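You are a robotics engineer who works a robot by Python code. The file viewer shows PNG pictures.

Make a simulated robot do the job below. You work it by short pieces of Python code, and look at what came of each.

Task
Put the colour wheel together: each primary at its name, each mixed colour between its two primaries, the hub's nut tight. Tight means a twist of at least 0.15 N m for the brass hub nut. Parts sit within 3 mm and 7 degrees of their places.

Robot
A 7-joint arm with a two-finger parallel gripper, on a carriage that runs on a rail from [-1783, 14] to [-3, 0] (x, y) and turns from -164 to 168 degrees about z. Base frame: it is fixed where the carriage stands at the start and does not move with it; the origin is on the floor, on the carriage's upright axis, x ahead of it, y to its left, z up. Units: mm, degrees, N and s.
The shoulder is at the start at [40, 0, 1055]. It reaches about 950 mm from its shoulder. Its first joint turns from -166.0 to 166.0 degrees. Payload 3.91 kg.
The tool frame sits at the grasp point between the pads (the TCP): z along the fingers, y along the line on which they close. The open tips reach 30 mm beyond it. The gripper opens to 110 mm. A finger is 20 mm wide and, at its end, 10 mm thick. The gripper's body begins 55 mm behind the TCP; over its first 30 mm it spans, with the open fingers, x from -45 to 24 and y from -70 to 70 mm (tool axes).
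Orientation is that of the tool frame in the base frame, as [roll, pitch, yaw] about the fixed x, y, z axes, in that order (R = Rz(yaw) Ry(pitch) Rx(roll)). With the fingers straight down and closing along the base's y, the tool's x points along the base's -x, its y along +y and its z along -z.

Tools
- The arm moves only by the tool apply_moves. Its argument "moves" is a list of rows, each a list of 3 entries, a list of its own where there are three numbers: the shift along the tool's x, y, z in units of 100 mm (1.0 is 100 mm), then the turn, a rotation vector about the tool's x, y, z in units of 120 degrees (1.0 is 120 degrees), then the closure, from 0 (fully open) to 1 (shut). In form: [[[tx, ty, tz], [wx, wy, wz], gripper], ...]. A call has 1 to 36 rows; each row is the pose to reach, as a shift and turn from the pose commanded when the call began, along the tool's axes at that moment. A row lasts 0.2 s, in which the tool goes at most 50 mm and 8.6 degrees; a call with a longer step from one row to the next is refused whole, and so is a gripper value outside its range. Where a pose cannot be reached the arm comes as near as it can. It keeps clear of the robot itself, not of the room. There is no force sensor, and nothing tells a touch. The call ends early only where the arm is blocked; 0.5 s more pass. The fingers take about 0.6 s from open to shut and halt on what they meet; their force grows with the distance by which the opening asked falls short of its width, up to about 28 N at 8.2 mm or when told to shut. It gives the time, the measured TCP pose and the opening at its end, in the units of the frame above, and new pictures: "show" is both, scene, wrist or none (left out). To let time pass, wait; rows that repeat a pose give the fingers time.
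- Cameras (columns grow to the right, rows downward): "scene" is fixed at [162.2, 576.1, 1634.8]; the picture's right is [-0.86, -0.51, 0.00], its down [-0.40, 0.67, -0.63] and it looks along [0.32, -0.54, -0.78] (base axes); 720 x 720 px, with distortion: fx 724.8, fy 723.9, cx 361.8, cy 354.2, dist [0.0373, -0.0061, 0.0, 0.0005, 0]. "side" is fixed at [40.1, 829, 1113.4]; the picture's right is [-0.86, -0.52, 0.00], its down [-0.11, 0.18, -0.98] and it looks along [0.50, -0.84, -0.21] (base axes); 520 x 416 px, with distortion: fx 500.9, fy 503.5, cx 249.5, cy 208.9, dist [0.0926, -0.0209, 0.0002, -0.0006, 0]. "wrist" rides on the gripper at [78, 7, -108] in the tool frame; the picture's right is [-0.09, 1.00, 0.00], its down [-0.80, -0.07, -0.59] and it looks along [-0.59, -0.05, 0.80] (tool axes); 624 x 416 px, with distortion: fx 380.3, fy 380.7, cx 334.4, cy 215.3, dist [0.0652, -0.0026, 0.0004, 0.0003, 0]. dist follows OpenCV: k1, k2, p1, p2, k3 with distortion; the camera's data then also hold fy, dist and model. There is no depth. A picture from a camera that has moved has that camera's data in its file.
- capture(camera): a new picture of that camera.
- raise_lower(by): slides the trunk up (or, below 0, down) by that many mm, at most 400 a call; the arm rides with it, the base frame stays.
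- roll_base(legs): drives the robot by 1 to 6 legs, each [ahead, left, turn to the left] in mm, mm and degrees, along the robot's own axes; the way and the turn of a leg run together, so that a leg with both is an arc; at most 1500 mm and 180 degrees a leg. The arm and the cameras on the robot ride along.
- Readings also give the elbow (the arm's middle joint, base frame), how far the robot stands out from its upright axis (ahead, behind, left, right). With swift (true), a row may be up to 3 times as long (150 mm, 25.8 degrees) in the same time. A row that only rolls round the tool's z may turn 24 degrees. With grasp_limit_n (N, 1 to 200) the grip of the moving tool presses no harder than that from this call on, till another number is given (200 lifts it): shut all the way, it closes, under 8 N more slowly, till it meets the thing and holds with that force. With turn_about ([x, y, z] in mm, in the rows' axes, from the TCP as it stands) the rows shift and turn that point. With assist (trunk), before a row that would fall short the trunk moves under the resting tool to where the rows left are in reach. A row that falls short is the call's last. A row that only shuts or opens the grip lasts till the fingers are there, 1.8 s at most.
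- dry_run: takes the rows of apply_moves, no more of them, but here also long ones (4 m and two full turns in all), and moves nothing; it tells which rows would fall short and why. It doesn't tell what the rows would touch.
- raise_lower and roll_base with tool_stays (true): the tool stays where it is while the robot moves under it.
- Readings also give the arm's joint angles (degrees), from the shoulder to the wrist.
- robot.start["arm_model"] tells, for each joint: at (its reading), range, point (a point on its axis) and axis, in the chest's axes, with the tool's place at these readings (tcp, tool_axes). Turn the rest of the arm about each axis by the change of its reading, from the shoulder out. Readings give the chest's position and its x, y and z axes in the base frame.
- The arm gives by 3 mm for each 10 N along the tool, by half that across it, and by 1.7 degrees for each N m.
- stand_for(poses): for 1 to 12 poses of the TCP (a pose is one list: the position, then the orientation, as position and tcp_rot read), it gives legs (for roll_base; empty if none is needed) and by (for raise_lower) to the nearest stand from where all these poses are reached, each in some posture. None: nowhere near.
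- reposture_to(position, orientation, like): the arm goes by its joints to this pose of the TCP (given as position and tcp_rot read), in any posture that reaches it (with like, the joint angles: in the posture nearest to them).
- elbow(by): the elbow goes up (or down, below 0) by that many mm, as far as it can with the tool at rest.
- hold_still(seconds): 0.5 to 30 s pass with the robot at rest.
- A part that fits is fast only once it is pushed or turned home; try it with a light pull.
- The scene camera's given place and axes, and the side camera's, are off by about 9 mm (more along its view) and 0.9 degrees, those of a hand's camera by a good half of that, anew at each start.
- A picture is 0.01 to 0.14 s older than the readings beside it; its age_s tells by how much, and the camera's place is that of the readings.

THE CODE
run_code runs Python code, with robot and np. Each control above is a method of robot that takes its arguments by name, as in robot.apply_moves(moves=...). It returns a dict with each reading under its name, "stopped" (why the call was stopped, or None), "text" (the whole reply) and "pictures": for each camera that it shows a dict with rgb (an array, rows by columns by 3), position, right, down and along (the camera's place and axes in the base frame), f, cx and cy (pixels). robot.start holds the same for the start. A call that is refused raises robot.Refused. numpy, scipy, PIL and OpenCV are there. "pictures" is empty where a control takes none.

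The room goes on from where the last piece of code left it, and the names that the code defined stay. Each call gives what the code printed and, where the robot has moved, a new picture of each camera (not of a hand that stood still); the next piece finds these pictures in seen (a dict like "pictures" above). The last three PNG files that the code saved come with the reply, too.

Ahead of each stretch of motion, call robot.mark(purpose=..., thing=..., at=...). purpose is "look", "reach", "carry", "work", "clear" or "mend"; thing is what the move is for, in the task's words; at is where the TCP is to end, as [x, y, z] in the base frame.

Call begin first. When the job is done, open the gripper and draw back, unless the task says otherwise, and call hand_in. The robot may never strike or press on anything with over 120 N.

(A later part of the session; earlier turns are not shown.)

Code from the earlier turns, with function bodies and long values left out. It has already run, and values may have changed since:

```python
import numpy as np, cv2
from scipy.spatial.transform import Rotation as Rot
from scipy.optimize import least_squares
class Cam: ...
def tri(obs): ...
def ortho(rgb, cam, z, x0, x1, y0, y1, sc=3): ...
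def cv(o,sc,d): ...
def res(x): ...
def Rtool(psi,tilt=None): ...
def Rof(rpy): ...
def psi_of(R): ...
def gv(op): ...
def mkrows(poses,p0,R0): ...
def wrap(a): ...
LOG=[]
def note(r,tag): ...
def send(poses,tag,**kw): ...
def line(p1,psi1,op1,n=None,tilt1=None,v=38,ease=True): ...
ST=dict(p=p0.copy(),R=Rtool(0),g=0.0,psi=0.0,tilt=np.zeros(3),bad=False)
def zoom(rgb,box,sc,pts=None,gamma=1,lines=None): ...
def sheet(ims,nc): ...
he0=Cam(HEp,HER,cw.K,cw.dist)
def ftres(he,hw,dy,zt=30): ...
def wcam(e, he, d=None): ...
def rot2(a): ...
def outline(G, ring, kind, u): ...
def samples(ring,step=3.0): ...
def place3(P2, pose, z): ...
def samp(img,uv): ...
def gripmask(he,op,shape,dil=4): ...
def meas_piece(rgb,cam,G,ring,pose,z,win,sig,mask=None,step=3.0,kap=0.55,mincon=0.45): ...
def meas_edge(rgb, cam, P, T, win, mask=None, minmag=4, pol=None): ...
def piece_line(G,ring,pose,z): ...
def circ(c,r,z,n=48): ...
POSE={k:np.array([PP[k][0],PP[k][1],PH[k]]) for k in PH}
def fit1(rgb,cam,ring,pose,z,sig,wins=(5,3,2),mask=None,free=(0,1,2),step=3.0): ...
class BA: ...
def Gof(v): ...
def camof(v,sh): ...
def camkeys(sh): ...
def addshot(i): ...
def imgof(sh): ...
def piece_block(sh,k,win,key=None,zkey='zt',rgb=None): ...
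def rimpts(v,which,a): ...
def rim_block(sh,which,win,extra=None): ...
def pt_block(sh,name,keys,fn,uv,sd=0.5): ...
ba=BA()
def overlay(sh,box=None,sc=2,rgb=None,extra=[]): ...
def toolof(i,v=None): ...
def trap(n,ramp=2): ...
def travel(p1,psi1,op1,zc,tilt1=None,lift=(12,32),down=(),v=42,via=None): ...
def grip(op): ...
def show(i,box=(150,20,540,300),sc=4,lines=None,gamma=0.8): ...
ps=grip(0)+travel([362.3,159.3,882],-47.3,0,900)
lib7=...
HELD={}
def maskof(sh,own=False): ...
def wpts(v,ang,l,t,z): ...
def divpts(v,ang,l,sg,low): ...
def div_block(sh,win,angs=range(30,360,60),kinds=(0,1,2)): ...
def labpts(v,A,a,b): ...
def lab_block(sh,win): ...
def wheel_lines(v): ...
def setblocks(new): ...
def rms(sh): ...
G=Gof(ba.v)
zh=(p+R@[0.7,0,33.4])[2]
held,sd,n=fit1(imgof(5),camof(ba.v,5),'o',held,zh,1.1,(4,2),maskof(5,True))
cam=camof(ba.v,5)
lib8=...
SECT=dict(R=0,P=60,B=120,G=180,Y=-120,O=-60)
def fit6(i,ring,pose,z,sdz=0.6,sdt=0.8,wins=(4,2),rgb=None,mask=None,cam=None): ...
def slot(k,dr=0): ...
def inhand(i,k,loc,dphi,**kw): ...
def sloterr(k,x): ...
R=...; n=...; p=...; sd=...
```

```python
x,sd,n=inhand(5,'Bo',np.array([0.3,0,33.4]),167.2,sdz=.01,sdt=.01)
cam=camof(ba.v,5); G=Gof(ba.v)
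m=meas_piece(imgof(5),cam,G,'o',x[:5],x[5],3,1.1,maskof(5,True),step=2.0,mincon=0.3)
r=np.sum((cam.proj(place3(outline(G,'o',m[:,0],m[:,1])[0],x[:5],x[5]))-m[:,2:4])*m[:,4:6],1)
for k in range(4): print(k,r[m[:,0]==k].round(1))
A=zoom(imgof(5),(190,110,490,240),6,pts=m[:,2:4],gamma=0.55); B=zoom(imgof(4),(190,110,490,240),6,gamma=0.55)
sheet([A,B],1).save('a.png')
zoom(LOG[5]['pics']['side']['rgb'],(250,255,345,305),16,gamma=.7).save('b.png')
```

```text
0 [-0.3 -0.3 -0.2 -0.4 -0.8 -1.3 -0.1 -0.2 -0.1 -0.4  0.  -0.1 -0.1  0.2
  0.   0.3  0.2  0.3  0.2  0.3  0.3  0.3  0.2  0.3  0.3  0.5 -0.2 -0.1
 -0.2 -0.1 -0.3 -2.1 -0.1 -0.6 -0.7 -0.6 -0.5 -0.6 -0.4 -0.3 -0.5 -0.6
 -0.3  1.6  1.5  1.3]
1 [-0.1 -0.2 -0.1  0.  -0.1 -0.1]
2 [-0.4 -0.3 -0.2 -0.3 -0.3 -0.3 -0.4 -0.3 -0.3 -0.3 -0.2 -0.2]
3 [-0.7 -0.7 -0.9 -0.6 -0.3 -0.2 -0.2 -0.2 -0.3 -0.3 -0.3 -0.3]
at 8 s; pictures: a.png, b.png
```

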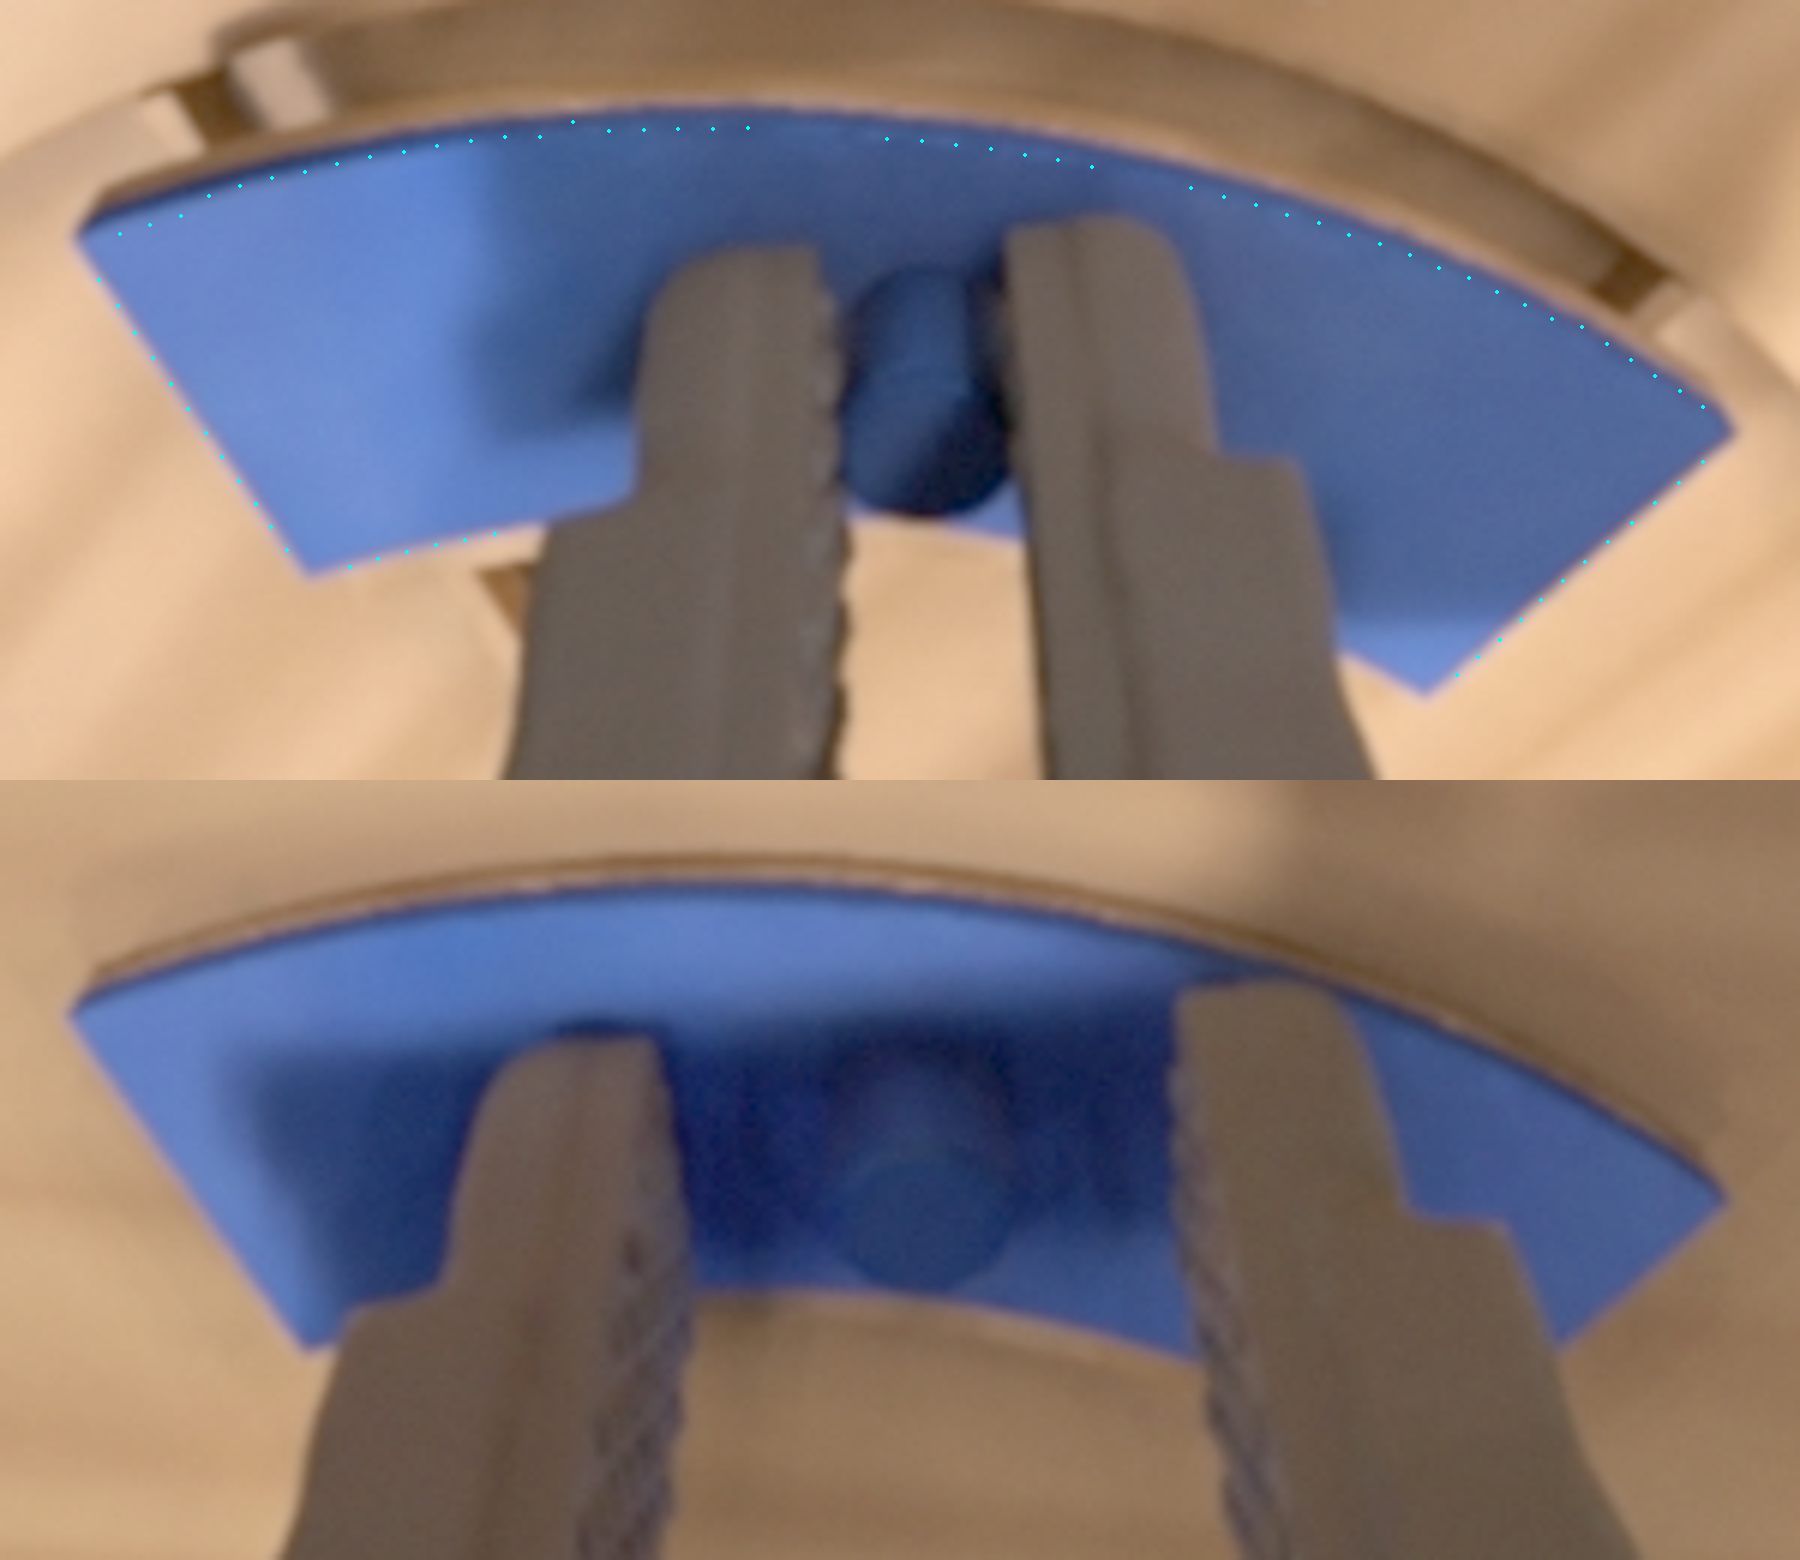

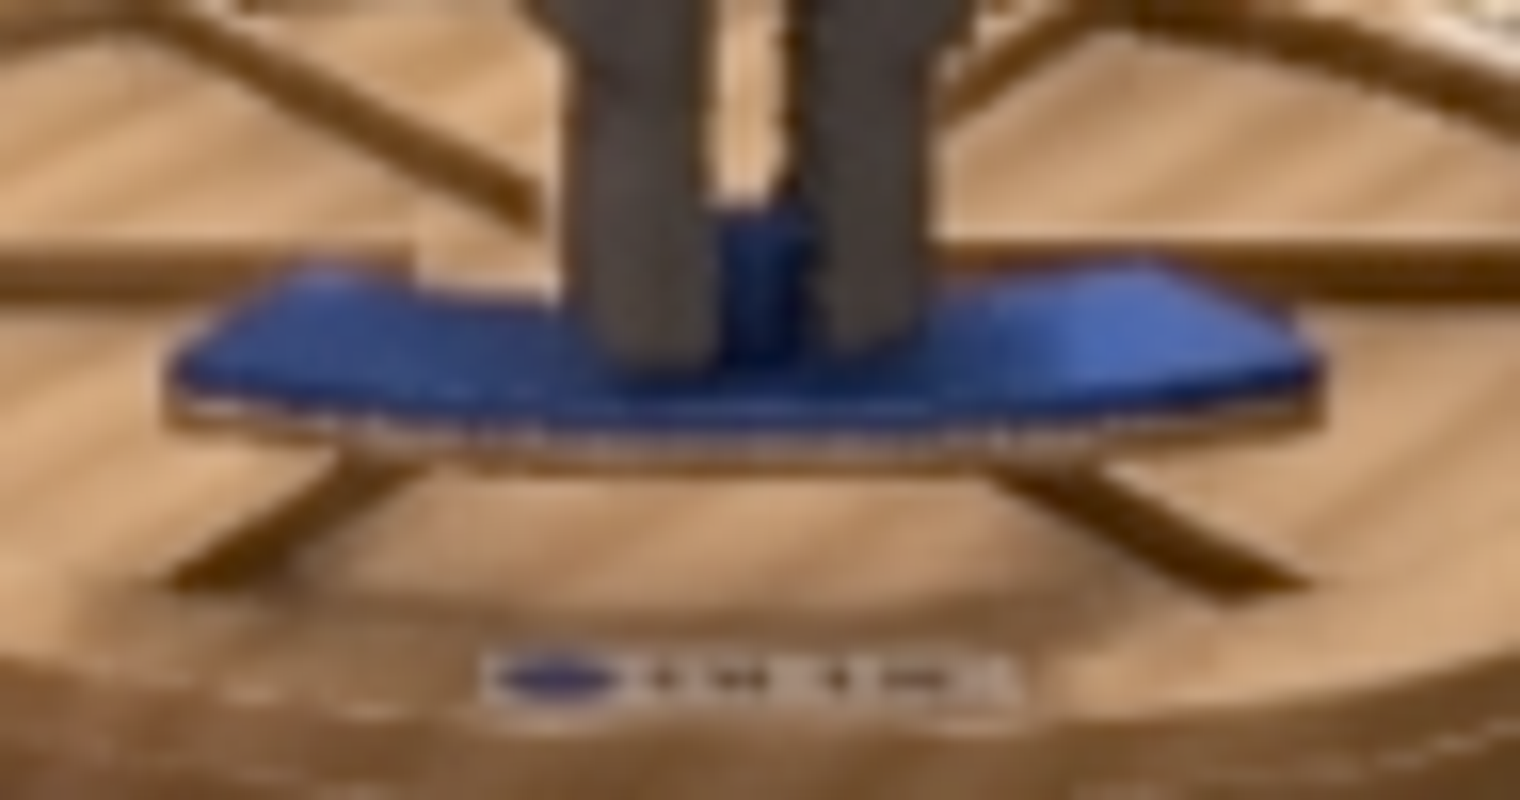

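```python
def tscan(i,ring,pose,z,kd):
    cam=camof(ba.v,i); G=Gof(ba.v); u=np.linspace(-.9,.9,7); out=[]
    for u0 in u:
        uu=u0+np.linspace(-.04,.04,7); P2,N2=outline(G,ring,np.full(7,kd),uu); P=place3(P2,pose,z)
        h=np.arange(-4,9.1,0.5)
        pr=samp(imgof(i).astype(np.float32),cam.proj(P[None]-h[:,None,None]*np.array([0,0,1.]))).mean(1)
        g=np.linalg.norm(np.gradient(pr,axis=0),axis=1)
        pk=[(h[j]+0.25*(g[j-1]-g[j+1])/(g[j-1]-2*g[j]+g[j+1]),int(g[j])) for j in range(1,len(h)-1) if g[j]>g[j-1] and g[j]>g[j+1] and g[j]>3]
        print(i,round(u0,1),[(round(float(a),1),b) for a,b in pk])
tscan(4,'o',ba.v['Bo'],ba.v['zt'][0],0); tscan(5,'o',x[:5],x[5],0); tscan(2,'m',ba.v['Ym'],ba.v['zt'][0],1)
```

```text
4 -0.9 [(0.3, 6), (3.4, 6)]
4 -0.6 [(0.6, 7), (3.3, 8), (6.1, 3)]
4 -0.3 [(-3.4, 5), (3.5, 10), (8.3, 11)]
4 -0.0 [(0.8, 15), (3.4, 18), (5.6, 8), (8.1, 19)]
4 0.3 [(0.6, 15), (3.6, 15), (5.4, 7), (8.1, 21)]
4 0.6 [(0.7, 14), (3.5, 14), (8.1, 14)]
4 0.9 [(0.7, 14), (3.4, 13), (8.2, 10)]
5 -0.9 [(3.2, 12)]
5 -0.6 [(3.3, 17), (7.7, 8)]
5 -0.3 [(3.3, 18), (7.9, 5)]
5 -0.0 [(3.4, 18)]
5 0.3 [(3.6, 19)]
5 0.6 [(0.6, 19), (3.7, 17)]
5 0.9 [(0.9, 21), (4.0, 10), (7.8, 16)]
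2 -0.9 [(0.2, 21), (4.2, 10)]
2 -0.6 [(0.1, 22), (3.9, 12)]
2 -0.3 [(0.5, 18), (4.1, 8)]
2 -0.0 [(0.1, 17), (4.1, 14)]
2 0.3 [(0.1, 20), (4.2, 8)]
2 0.6 [(0.4, 19), (4.2, 11)]
2 0.9 [(0.5, 19), (4.4, 7)]
at 8 s; pictures: none, as the robot has not moved
```

```python
ba.v['t'][0]=3.6
def remeasure(shots):
    new=[]
    for b in ba.blocks:
        if b[0][0]=='piece' and b[0][1] in shots and b[0][2] in POSE: new.append(piece_block(b[0][1],b[0][2],2))
    setblocks(new)
remeasure(['scene',0,1,2,3,4,5]); ba.solve(3)
for k in ['he','zt','geoo','geom','geoi','wheel','rim','div']: print(k,ba.v[k].round(2))
p,R=toolof(4); loc=R.T@(np.r_[ba.v['Bo'][:2],ba.v['zt']]-p); print(loc)
x,sd,n=inhand(5,'Bo',loc,167.2,sdz=.3,sdt=.2); print(x.round(2),sd,n,sloterr('Bo',x).round(2))
def corrected(i,k,x,h,dr=0):
    # commanded pose that puts the held piece on its slot, its top h above the rim
    s_=slot(k,dr); p,R=toolof(i); da=wrap(s_[2]-x[2])
    pn=np.r_[s_[:2]+rot2(da)@(p[:2]-x[:2]),p[2]+ba.v['rim'][2]+h-x[5]]
    return LOG[i]['cp']+(pn-p),ST['psi']+da
def wheel_shot(i,wins=(3,2),others=(),kinds=(0,1,2),floor=False):
    for win in wins:
        setblocks([piece_block(i,k,win) for k in others]+[rim_block(i,w,win) for w in('in','out')]+[div_block(i,win,kinds=kinds),lab_block(i,win)])
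        ba.solve(2,verbose=False)
    rms(i); p,R=toolof(i); print('tool - commanded',(p-LOG[i]['cp']).round(2),Rot.from_matrix(R@LOG[i]['cR'].T).as_rotvec(degrees=True).round(2),'sd',ba.sd['d%d'%i].round(2))
tp,tpsi=corrected(5,'Bo',x,11); print(tp,tpsi)
p,R=toolof(5); loc=R.T@(x[[0,1,5]]-p); dphi=x[2]-psi_of(R)
send(line(tp,tpsi,0,n=2),'low Bo'); addshot(6)
x,sd,n=inhand(6,'Bo',loc,dphi,sdz=.3,sdt=.2); wheel_shot(6)
x,sd,n=inhand(6,'Bo',loc,dphi,sdz=.3,sdt=.2); print(x.round(2),sd,n,sloterr('Bo',x).round(2))
overlay(6,(40,0,624,320),3,extra=wheel_lines(ba.v)+HELD[6]).save('a.png')
```

```text
cost 290.2 last step 1.109
he [-2.12 -3.21  6.84 -0.43 -0.61  0.11]
zt [807.48]
geoo [ 86.14 115.17   2.16  30.04 100.9 ]
geom [56.18 85.7   1.99 30.08 70.96]
geoi [25.78 55.32  1.68 29.95 40.62]
wheel [ 4.1279e+02  7.1340e+01 -3.3000e-01]
rim [116.31 137.48 824.89 817.17]
div [1.5  0.13]
[ 0.97805888 -0.39041122 33.17960188]
[ 3.6149e+02  1.5871e+02  1.2004e+02 -2.0000e-02  7.0000e-02  8.4888e+02] 0.31453490134918827 [45, 6, 12, 12] [ 0.41  1.32  0.38 24.  ]
[363.65047401 159.59581206 869.00427296] -47.676031550003856
[6] low Bo t=9.2 p=[364.3 158.7 868.9] psi=-47.3 op=10.6 err=[ 0.6 -0.9 -0.1] dR=[0.22 0.2  0.38] j=[-12.3, 10.9, 14.9, 131.0, -4.1, 38.6, 77.5] chestz=966.0 stopped=None
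[("r('in',)", 28, 0.8), ("r('out',)", 57, 1.1), ('d()', 89, 0.6), ('l()', 42, 0.3)]
tool - commanded [-0.53 -0.67 -0.12] [0.23 0.12 0.41] sd [0.29 0.33 0.27 0.07 0.08 0.06]
[3.6261e+02 1.5978e+02 1.2013e+02 0.0000e+00 1.5000e-01 8.3602e+02] 0.5314422089315552 [46, 6, 12, 12] [ 0.58 -0.17  0.48 11.33]
at 9 s; pictures: scene, wrist, side, a.png
```

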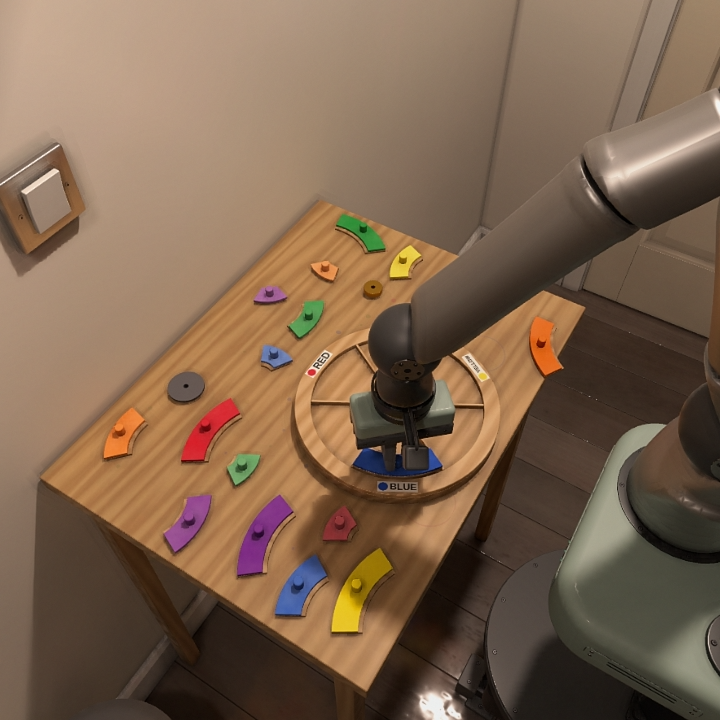

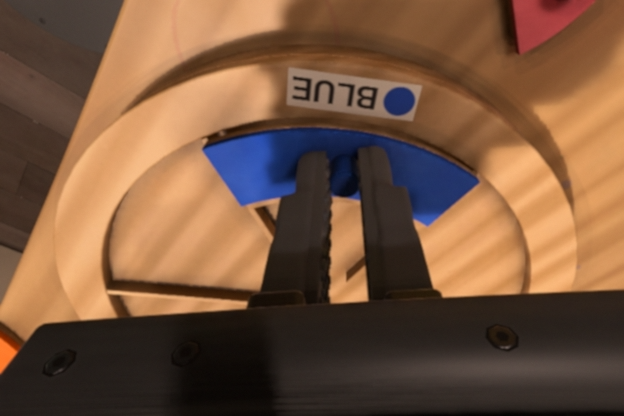

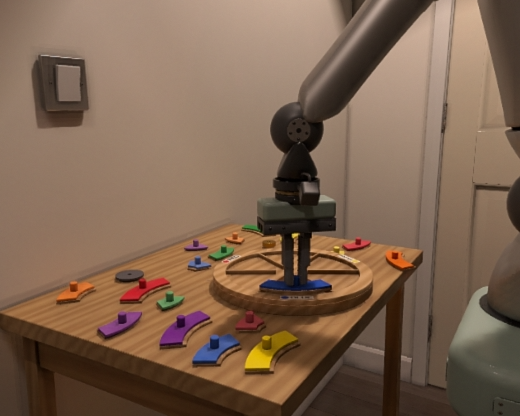

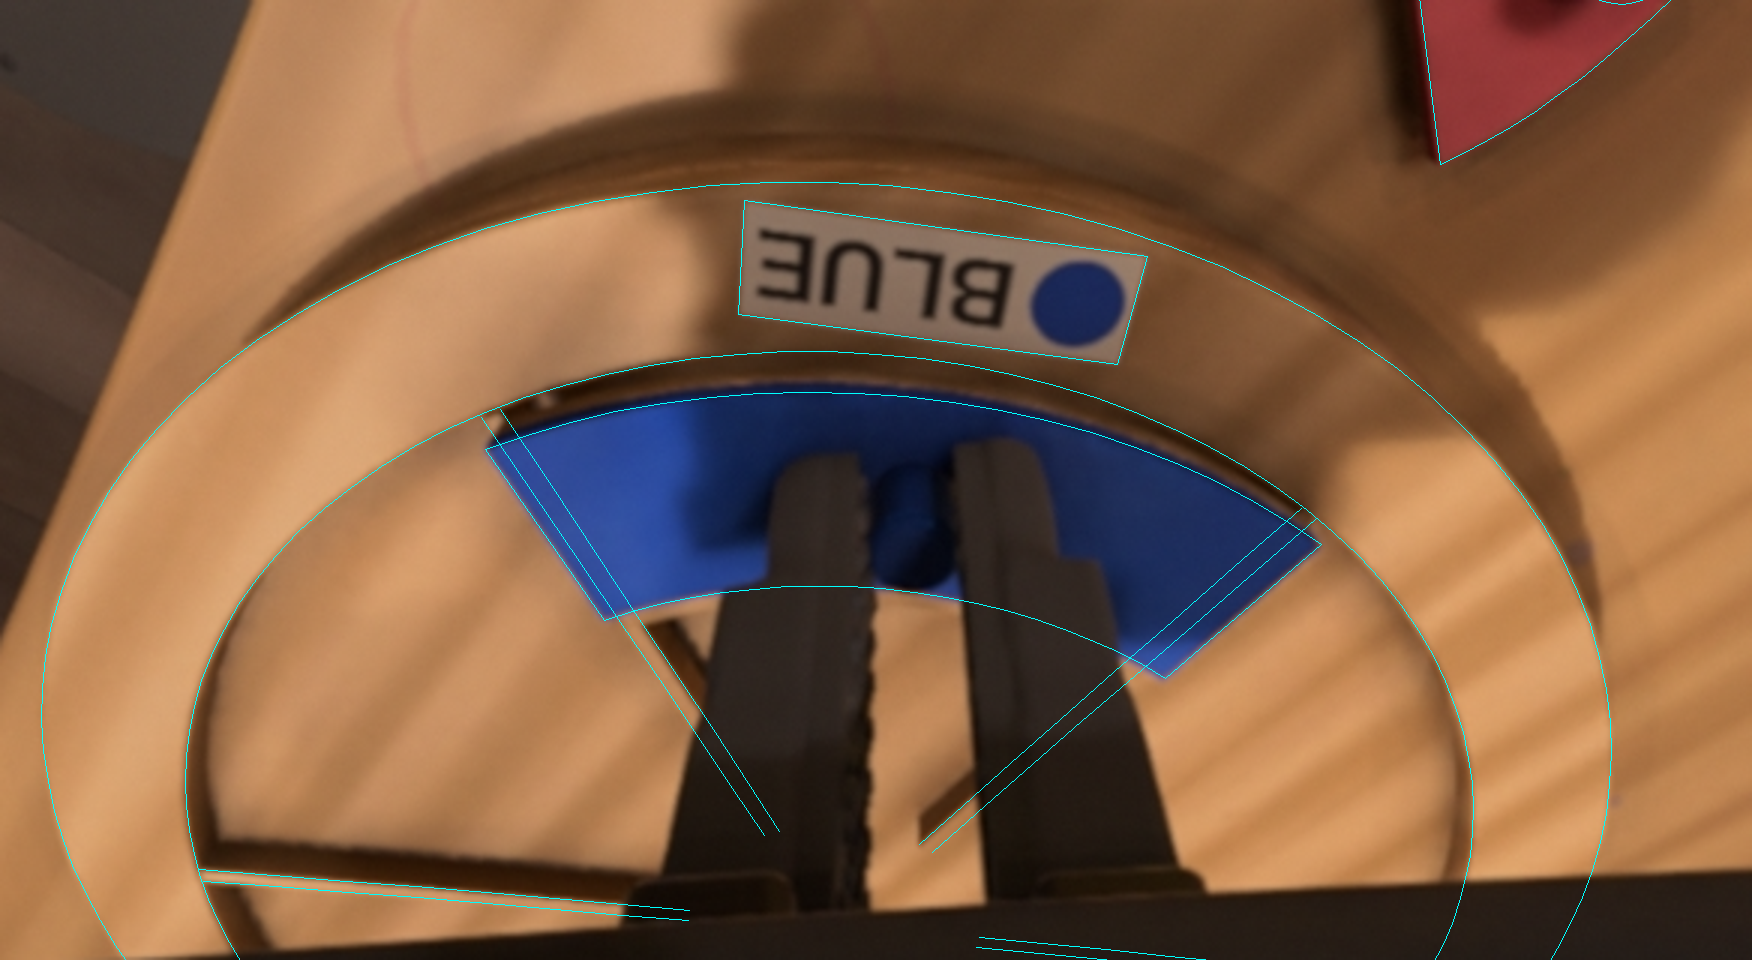

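```python
def tscan2(i,ring,pose,z,kd,gam):
    cam=camof(ba.v,i); G=Gof(ba.v); u=np.linspace(-.9,.9,7); im=255*(imgof(i)/255.)**gam
    for u0 in u:
        uu=u0+np.linspace(-.04,.04,7); P2,N2=outline(G,ring,np.full(7,kd),uu); P=place3(P2,pose,z)
        h=np.arange(-4,10.1,0.5)
        pr=samp(im,cam.proj(P[None]-h[:,None,None]*np.array([0,0,1.]))).mean(1)
        g=np.linalg.norm(np.gradient(pr,axis=0),axis=1)
        pk=[(h[j]+0.25*(g[j-1]-g[j+1])/(g[j-1]-2*g[j]+g[j+1]),int(g[j])) for j in range(1,len(h)-1) if g[j]>g[j-1] and g[j]>g[j+1] and g[j]>1]
        print(i,round(u0,1),[(round(float(a),1),b) for a,b in pk])
tscan2(4,'o',ba.v['Bo'],ba.v['zt'][0],0,2.2); tscan2(2,'m',ba.v['Ym'],ba.v['zt'][0],1,2.2)
# symmetry of a strong edge (finger against wood) in both spaces
im=imgof(5).astype(float)
print(im[250,408:425].mean(1).round(0))
for gam in (1,2.2):
    pr=(im[250,408:425].mean(1)/255)**gam; print(gam,(np.diff(pr)/(pr[-1]-pr[0])).round(2))
    pr=(im[215,356:372].mean(1)/255)**gam; print(gam,(np.diff(pr)/(pr[-1]-pr[0])).round(2))
```

```text
4 -0.9 [(-0.4, 2), (3.6, 1)]
4 -0.6 [(-0.3, 2), (3.4, 2)]
4 -0.3 [(3.6, 2), (8.3, 5)]
4 -0.0 [(0.2, 11), (3.4, 8), (5.4, 3), (7.9, 12)]
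4 0.3 [(-0.0, 11), (3.8, 5), (7.9, 13)]
4 0.6 [(-0.1, 10), (3.5, 5), (8.0, 9)]
4 0.9 [(-0.1, 10), (3.4, 5), (8.0, 6)]
2 -0.9 [(-0.3, 28), (4.4, 8)]
2 -0.6 [(-0.6, 30), (4.3, 10)]
2 -0.3 [(-0.4, 27), (4.1, 6)]
2 -0.0 [(-0.3, 25), (4.1, 13)]
2 0.3 [(-0.4, 28), (4.6, 6)]
2 0.6 [(-0.1, 25), (4.4, 10)]
2 0.9 [(-0.1, 25), (4.4, 5)]
[ 31.  31.  31.  30.  30.  30.  31.  30.  31.  31.  32.  33.  32.  37.
  66. 109. 140.]
1 [ 0.    0.   -0.01 -0.01  0.    0.01 -0.01  0.01  0.    0.01  0.   -0.01
  0.05  0.26  0.4   0.29]
1 [-0.   -0.01  0.01  0.16  0.37  0.43  0.18 -0.05 -0.06 -0.03  0.01 -0.01
  0.    0.01 -0.02]
2.2 [ 0.    0.   -0.   -0.    0.    0.   -0.    0.    0.    0.    0.   -0.
  0.02  0.14  0.4   0.44]
2.2 [-0.   -0.02  0.01  0.25  0.45  0.29  0.06 -0.01 -0.02 -0.01  0.   -0.
  0.    0.   -0.01]
at 9 s; pictures: none, as the robot has not moved
```

```python
src=open('lib4.py').read()
a=src.index('def meas_piece'); b=src.index('def meas_edge')
mp=src[a:b].replace("img=rgb.astype(np.float32)","img=(255*(rgb/255.)**OPT['gam']).astype(np.float32)").replace("w=WOOD/np.linalg.norm(WOOD)","w=WOOD**OPT['gam']; w=w/np.linalg.norm(w)").replace("(0.6 if ws[i]>3 else 3.0)","(OPT['reg'] if ws[i]>2.5 else 3.0)")
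exec(mp); open('lib4b.py','w').write(mp)
for gam in (1,1.5,2.2):
  for reg in (0.6,0.1):
    OPT=dict(gam=gam,reg=reg)
    for i in (5,6):
        x,sd,n=inhand(i,'Bo',loc,dphi,sdz=.3,sdt=.2); p,R=toolof(i)
        print(gam,reg,i,(R.T@(x[[0,1,5]]-p)).round(2),round(x[2]-psi_of(R),2),round(sd,2),n,sloterr('Bo',x).round(2))
```

```text
1 0.6 5 [ 0.67  0.1  33.01] 167.37 0.32 [45, 6, 12, 12] [ 0.35  1.33  0.39 24.1 ]
1 0.6 6 [ 0.85  0.17 32.85] 167.42 0.53 [46, 6, 12, 12] [ 0.6  -0.17  0.49 11.34]
1 0.1 5 [ 0.69  0.08 32.98] 167.28 0.51 [45, 6, 12, 12] [ 0.36  1.35  0.3  24.13]
1 0.1 6 [ 0.94  0.19 32.77] 167.39 0.54 [43, 6, 12, 12] [ 0.69 -0.17  0.47 11.43]
1.5 0.6 5 [ 0.77  0.21 32.72] 167.3 0.32 [48, 6, 12, 12] [ 0.47  1.24  0.31 24.39]
1.5 0.6 6 [ 0.81  0.19 32.76] 167.3 0.54 [47, 6, 12, 12] [ 0.56 -0.2   0.37 11.43]
1.5 0.1 5 [ 0.78  0.2  32.67] 167.25 0.35 [49, 6, 12, 12] [ 0.48  1.26  0.27 24.44]
1.5 0.1 6 [ 0.84  0.2  32.71] 167.29 0.4 [44, 6, 12, 12] [ 0.59 -0.2   0.37 11.48]
2.2 0.6 5 [ 0.91  0.4  32.26] 167.15 0.53 [50, 6, 12, 12] [ 0.65  1.09  0.17 24.85]
2.2 0.6 6 [ 0.73  0.25 32.68] 167.2 0.61 [48, 6, 12, 12] [ 0.49 -0.28  0.27 11.51]
2.2 0.1 5 [ 0.93  0.41 32.23] 167.17 0.51 [51, 6, 12, 12] [ 0.67  1.08  0.19 24.89]
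2.2 0.1 6 [ 0.77  0.27 32.62] 167.2 0.6 [48, 6, 12, 12] [ 0.54 -0.28  0.28 11.57]
at 9 s; pictures: none, as the robot has not moved
```

```python
OPT=dict(gam=1.3,reg=0.4)
x,sd,n=inhand(6,'Bo',loc,dphi,sdz=.3,sdt=.2)
tp,tpsi=corrected(6,'Bo',x,0.3); print(tp-ST['p'],tpsi-ST['psi'])
def insert_rows(tp,tpsi,hs):
    out=[(np.r_[tp[:2],tp[2]+h],Rtool(tpsi,ST['tilt']),ST['g']) for h in hs]; ST['psi']=tpsi; return out
robot.mark(purpose='carry',thing='outer blue piece',at=list(map(float,tp)))
send(insert_rows(tp,tpsi,(9.5,6,2.5,0)),'in Bo'); addshot(7)
x,sd,n=inhand(7,'Bo',loc,dphi,sdz=.3,sdt=.2); wheel_shot(7)
x,sd,n=inhand(7,'Bo',loc,dphi,sdz=1,sdt=1); print(x.round(2),sd,n,sloterr('Bo',x).round(2))
sheet([show(7,(150,60,540,270),4),zoom(LOG[7]['pics']['side']['rgb'],(250,265,345,310),16,gamma=.7)],1).save('a.png')
```

```text
[  0.12638713  -0.61336587 -11.13819929] -0.40103418263967683
[7] in Bo t=10.1 p=[363.1 158.3 858.4] psi=-48.2 op=10.6 err=[-0.7 -0.7  0.5] dR=[-0.07  0.07 -0.12] j=[-12.9, 12.3, 14.4, 131.4, -5.1, 36.9, 79.3] chestz=966.0 stopped=None
[("r('in',)", 25, 0.8), ("r('out',)", 51, 1.0), ('d()', 60, 0.7), ('l()', 30, 0.3)]
tool - commanded [-0.57 -0.51  0.82] [-0.02  0.02 -0.02] sd [0.26 0.28 0.24 0.07 0.08 0.05]
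[3.6322e+02 1.5909e+02 1.1930e+02 4.0000e-02 1.4700e+00 8.2558e+02] 0.2946114121668141 [51, 6, 12, 12] [-0.37 -0.34 -0.34  1.09]
at 10 s; pictures: scene, wrist, side, a.png
```

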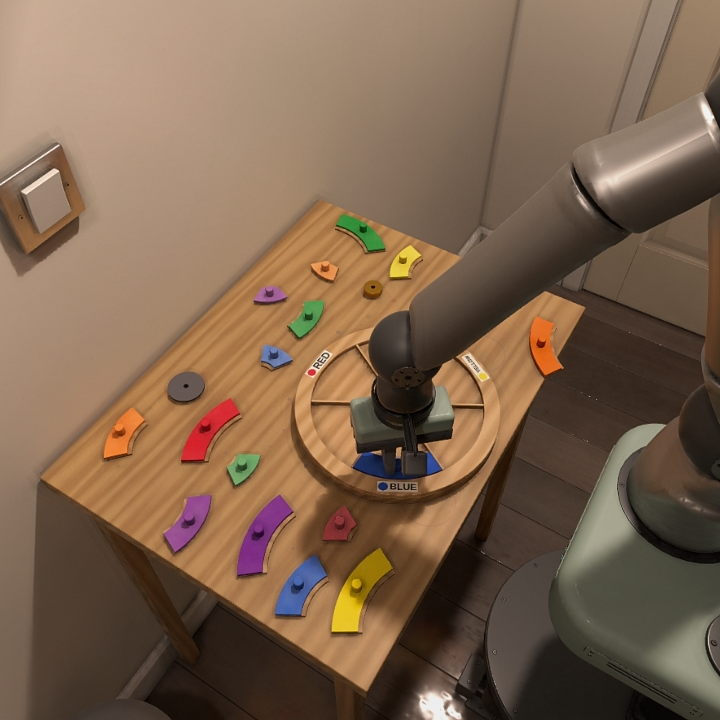

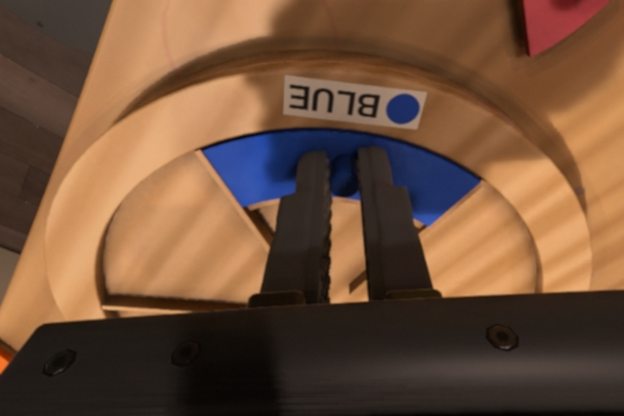

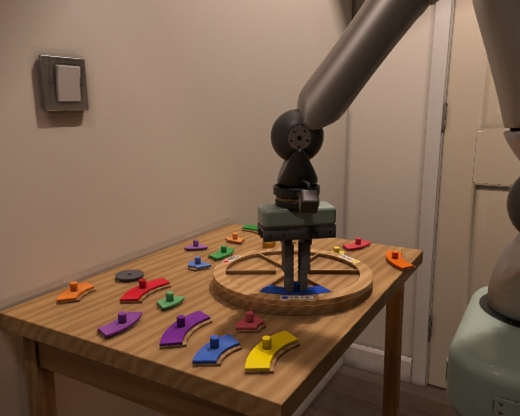

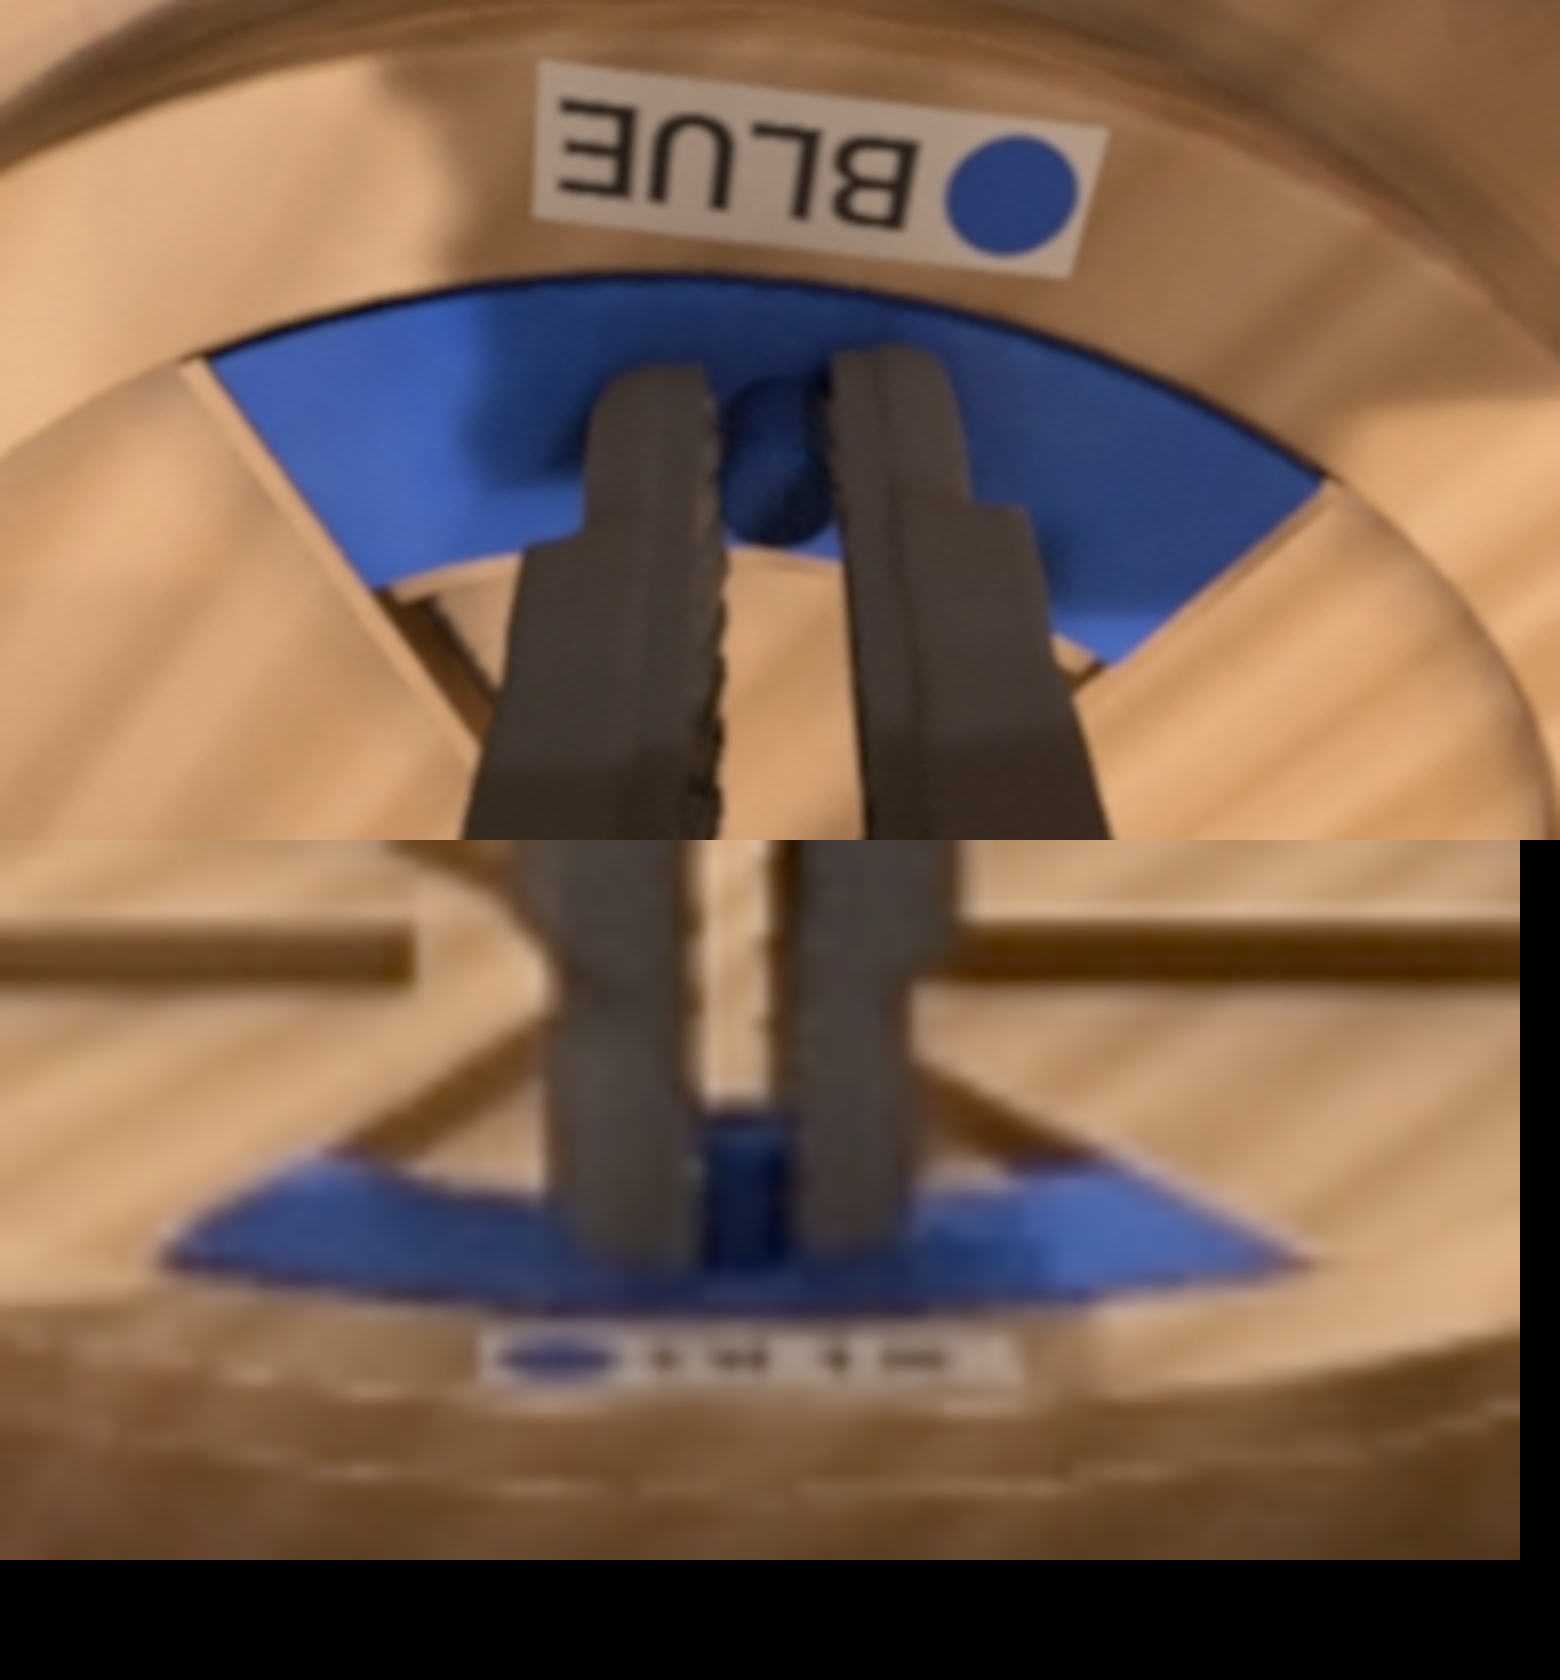

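```python
robot.mark(purpose='work',thing='outer blue piece',at=list(map(float,tp)))
z0=ST['p'][2]
send([(np.r_[ST['p'][:2],z0-d],ST['R'],1.0) for d in (2.5,5)],'press Bo'); addshot(8)
x,sd,n=inhand(8,'Bo',loc,dphi,sdz=1,sdt=.2); wheel_shot(8); x,sd,n=inhand(8,'Bo',loc,dphi,sdz=1,sdt=.2); p,R=toolof(8)
print(p,(R.T@(x[[0,1,5]]-p)).round(2),sd,n,sloterr('Bo',x).round(2))
send([(np.r_[ST['p'][:2],z0+d],ST['R'],1.0) for d in (-1.5,1.5)],'pull Bo'); addshot(9)
x,sd,n=inhand(9,'Bo',loc,dphi,sdz=1,sdt=.2); wheel_shot(9); x,sd,n=inhand(9,'Bo',loc,dphi,sdz=1,sdt=.2); p,R=toolof(9)
print(p,(R.T@(x[[0,1,5]]-p)).round(2),sd,n,sloterr('Bo',x).round(2))
sheet([show(i,(180,95,510,240),4) for i in (7,8,9)],1).save('a.png')
```

```text
[8] press Bo t=10.9 p=[362.7 159.9 857.5] psi=-48.2 op=10.6 err=[-1.1  0.9  4.6] dR=[-0.07 -0.07 -0.12] j=[-13.1, 12.5, 14.3, 131.5, -5.3, 36.5, 79.6] chestz=966.1 stopped=None
[("r('in',)", 25, 0.7), ("r('out',)", 52, 1.0), ('d()', 49, 0.7), ('l()', 29, 0.3)]
tool - commanded [-0.46 -0.4   3.94] [-0.09 -0.14 -0.06] sd [0.23 0.25 0.22 0.07 0.08 0.05]
[363.31715179 158.57917134 856.81097132] [ 0.69  0.15 31.71] 0.30551607390786506 [51, 6, 12, 12] [-0.35 -0.2   0.01  0.68]
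[9] pull Bo t=11.6 p=[364.  158.8 858. ] psi=-48.2 op=10.6 err=[ 0.2 -0.2 -1.4] dR=[ 0.01  0.14 -0.12] j=[-12.8, 12.3, 14.4, 131.4, -4.8, 36.9, 78.9] chestz=965.7 stopped=None
[("r('in',)", 24, 0.7), ("r('out',)", 52, 1.1), ('d()', 48, 0.7), ('l()', 33, 0.3)]
tool - commanded [-0.28 -0.79 -2.11] [ 0.09  0.08 -0.03] sd [0.21 0.22 0.21 0.07 0.08 0.05]
[363.4920152  158.19219654 857.25903277] [ 0.73  0.1  31.24] 0.386498151284433 [51, 6, 12, 12] [-0.56  0.03  0.05  1.55]
at 12 s; pictures: scene, wrist, side, a.png
```

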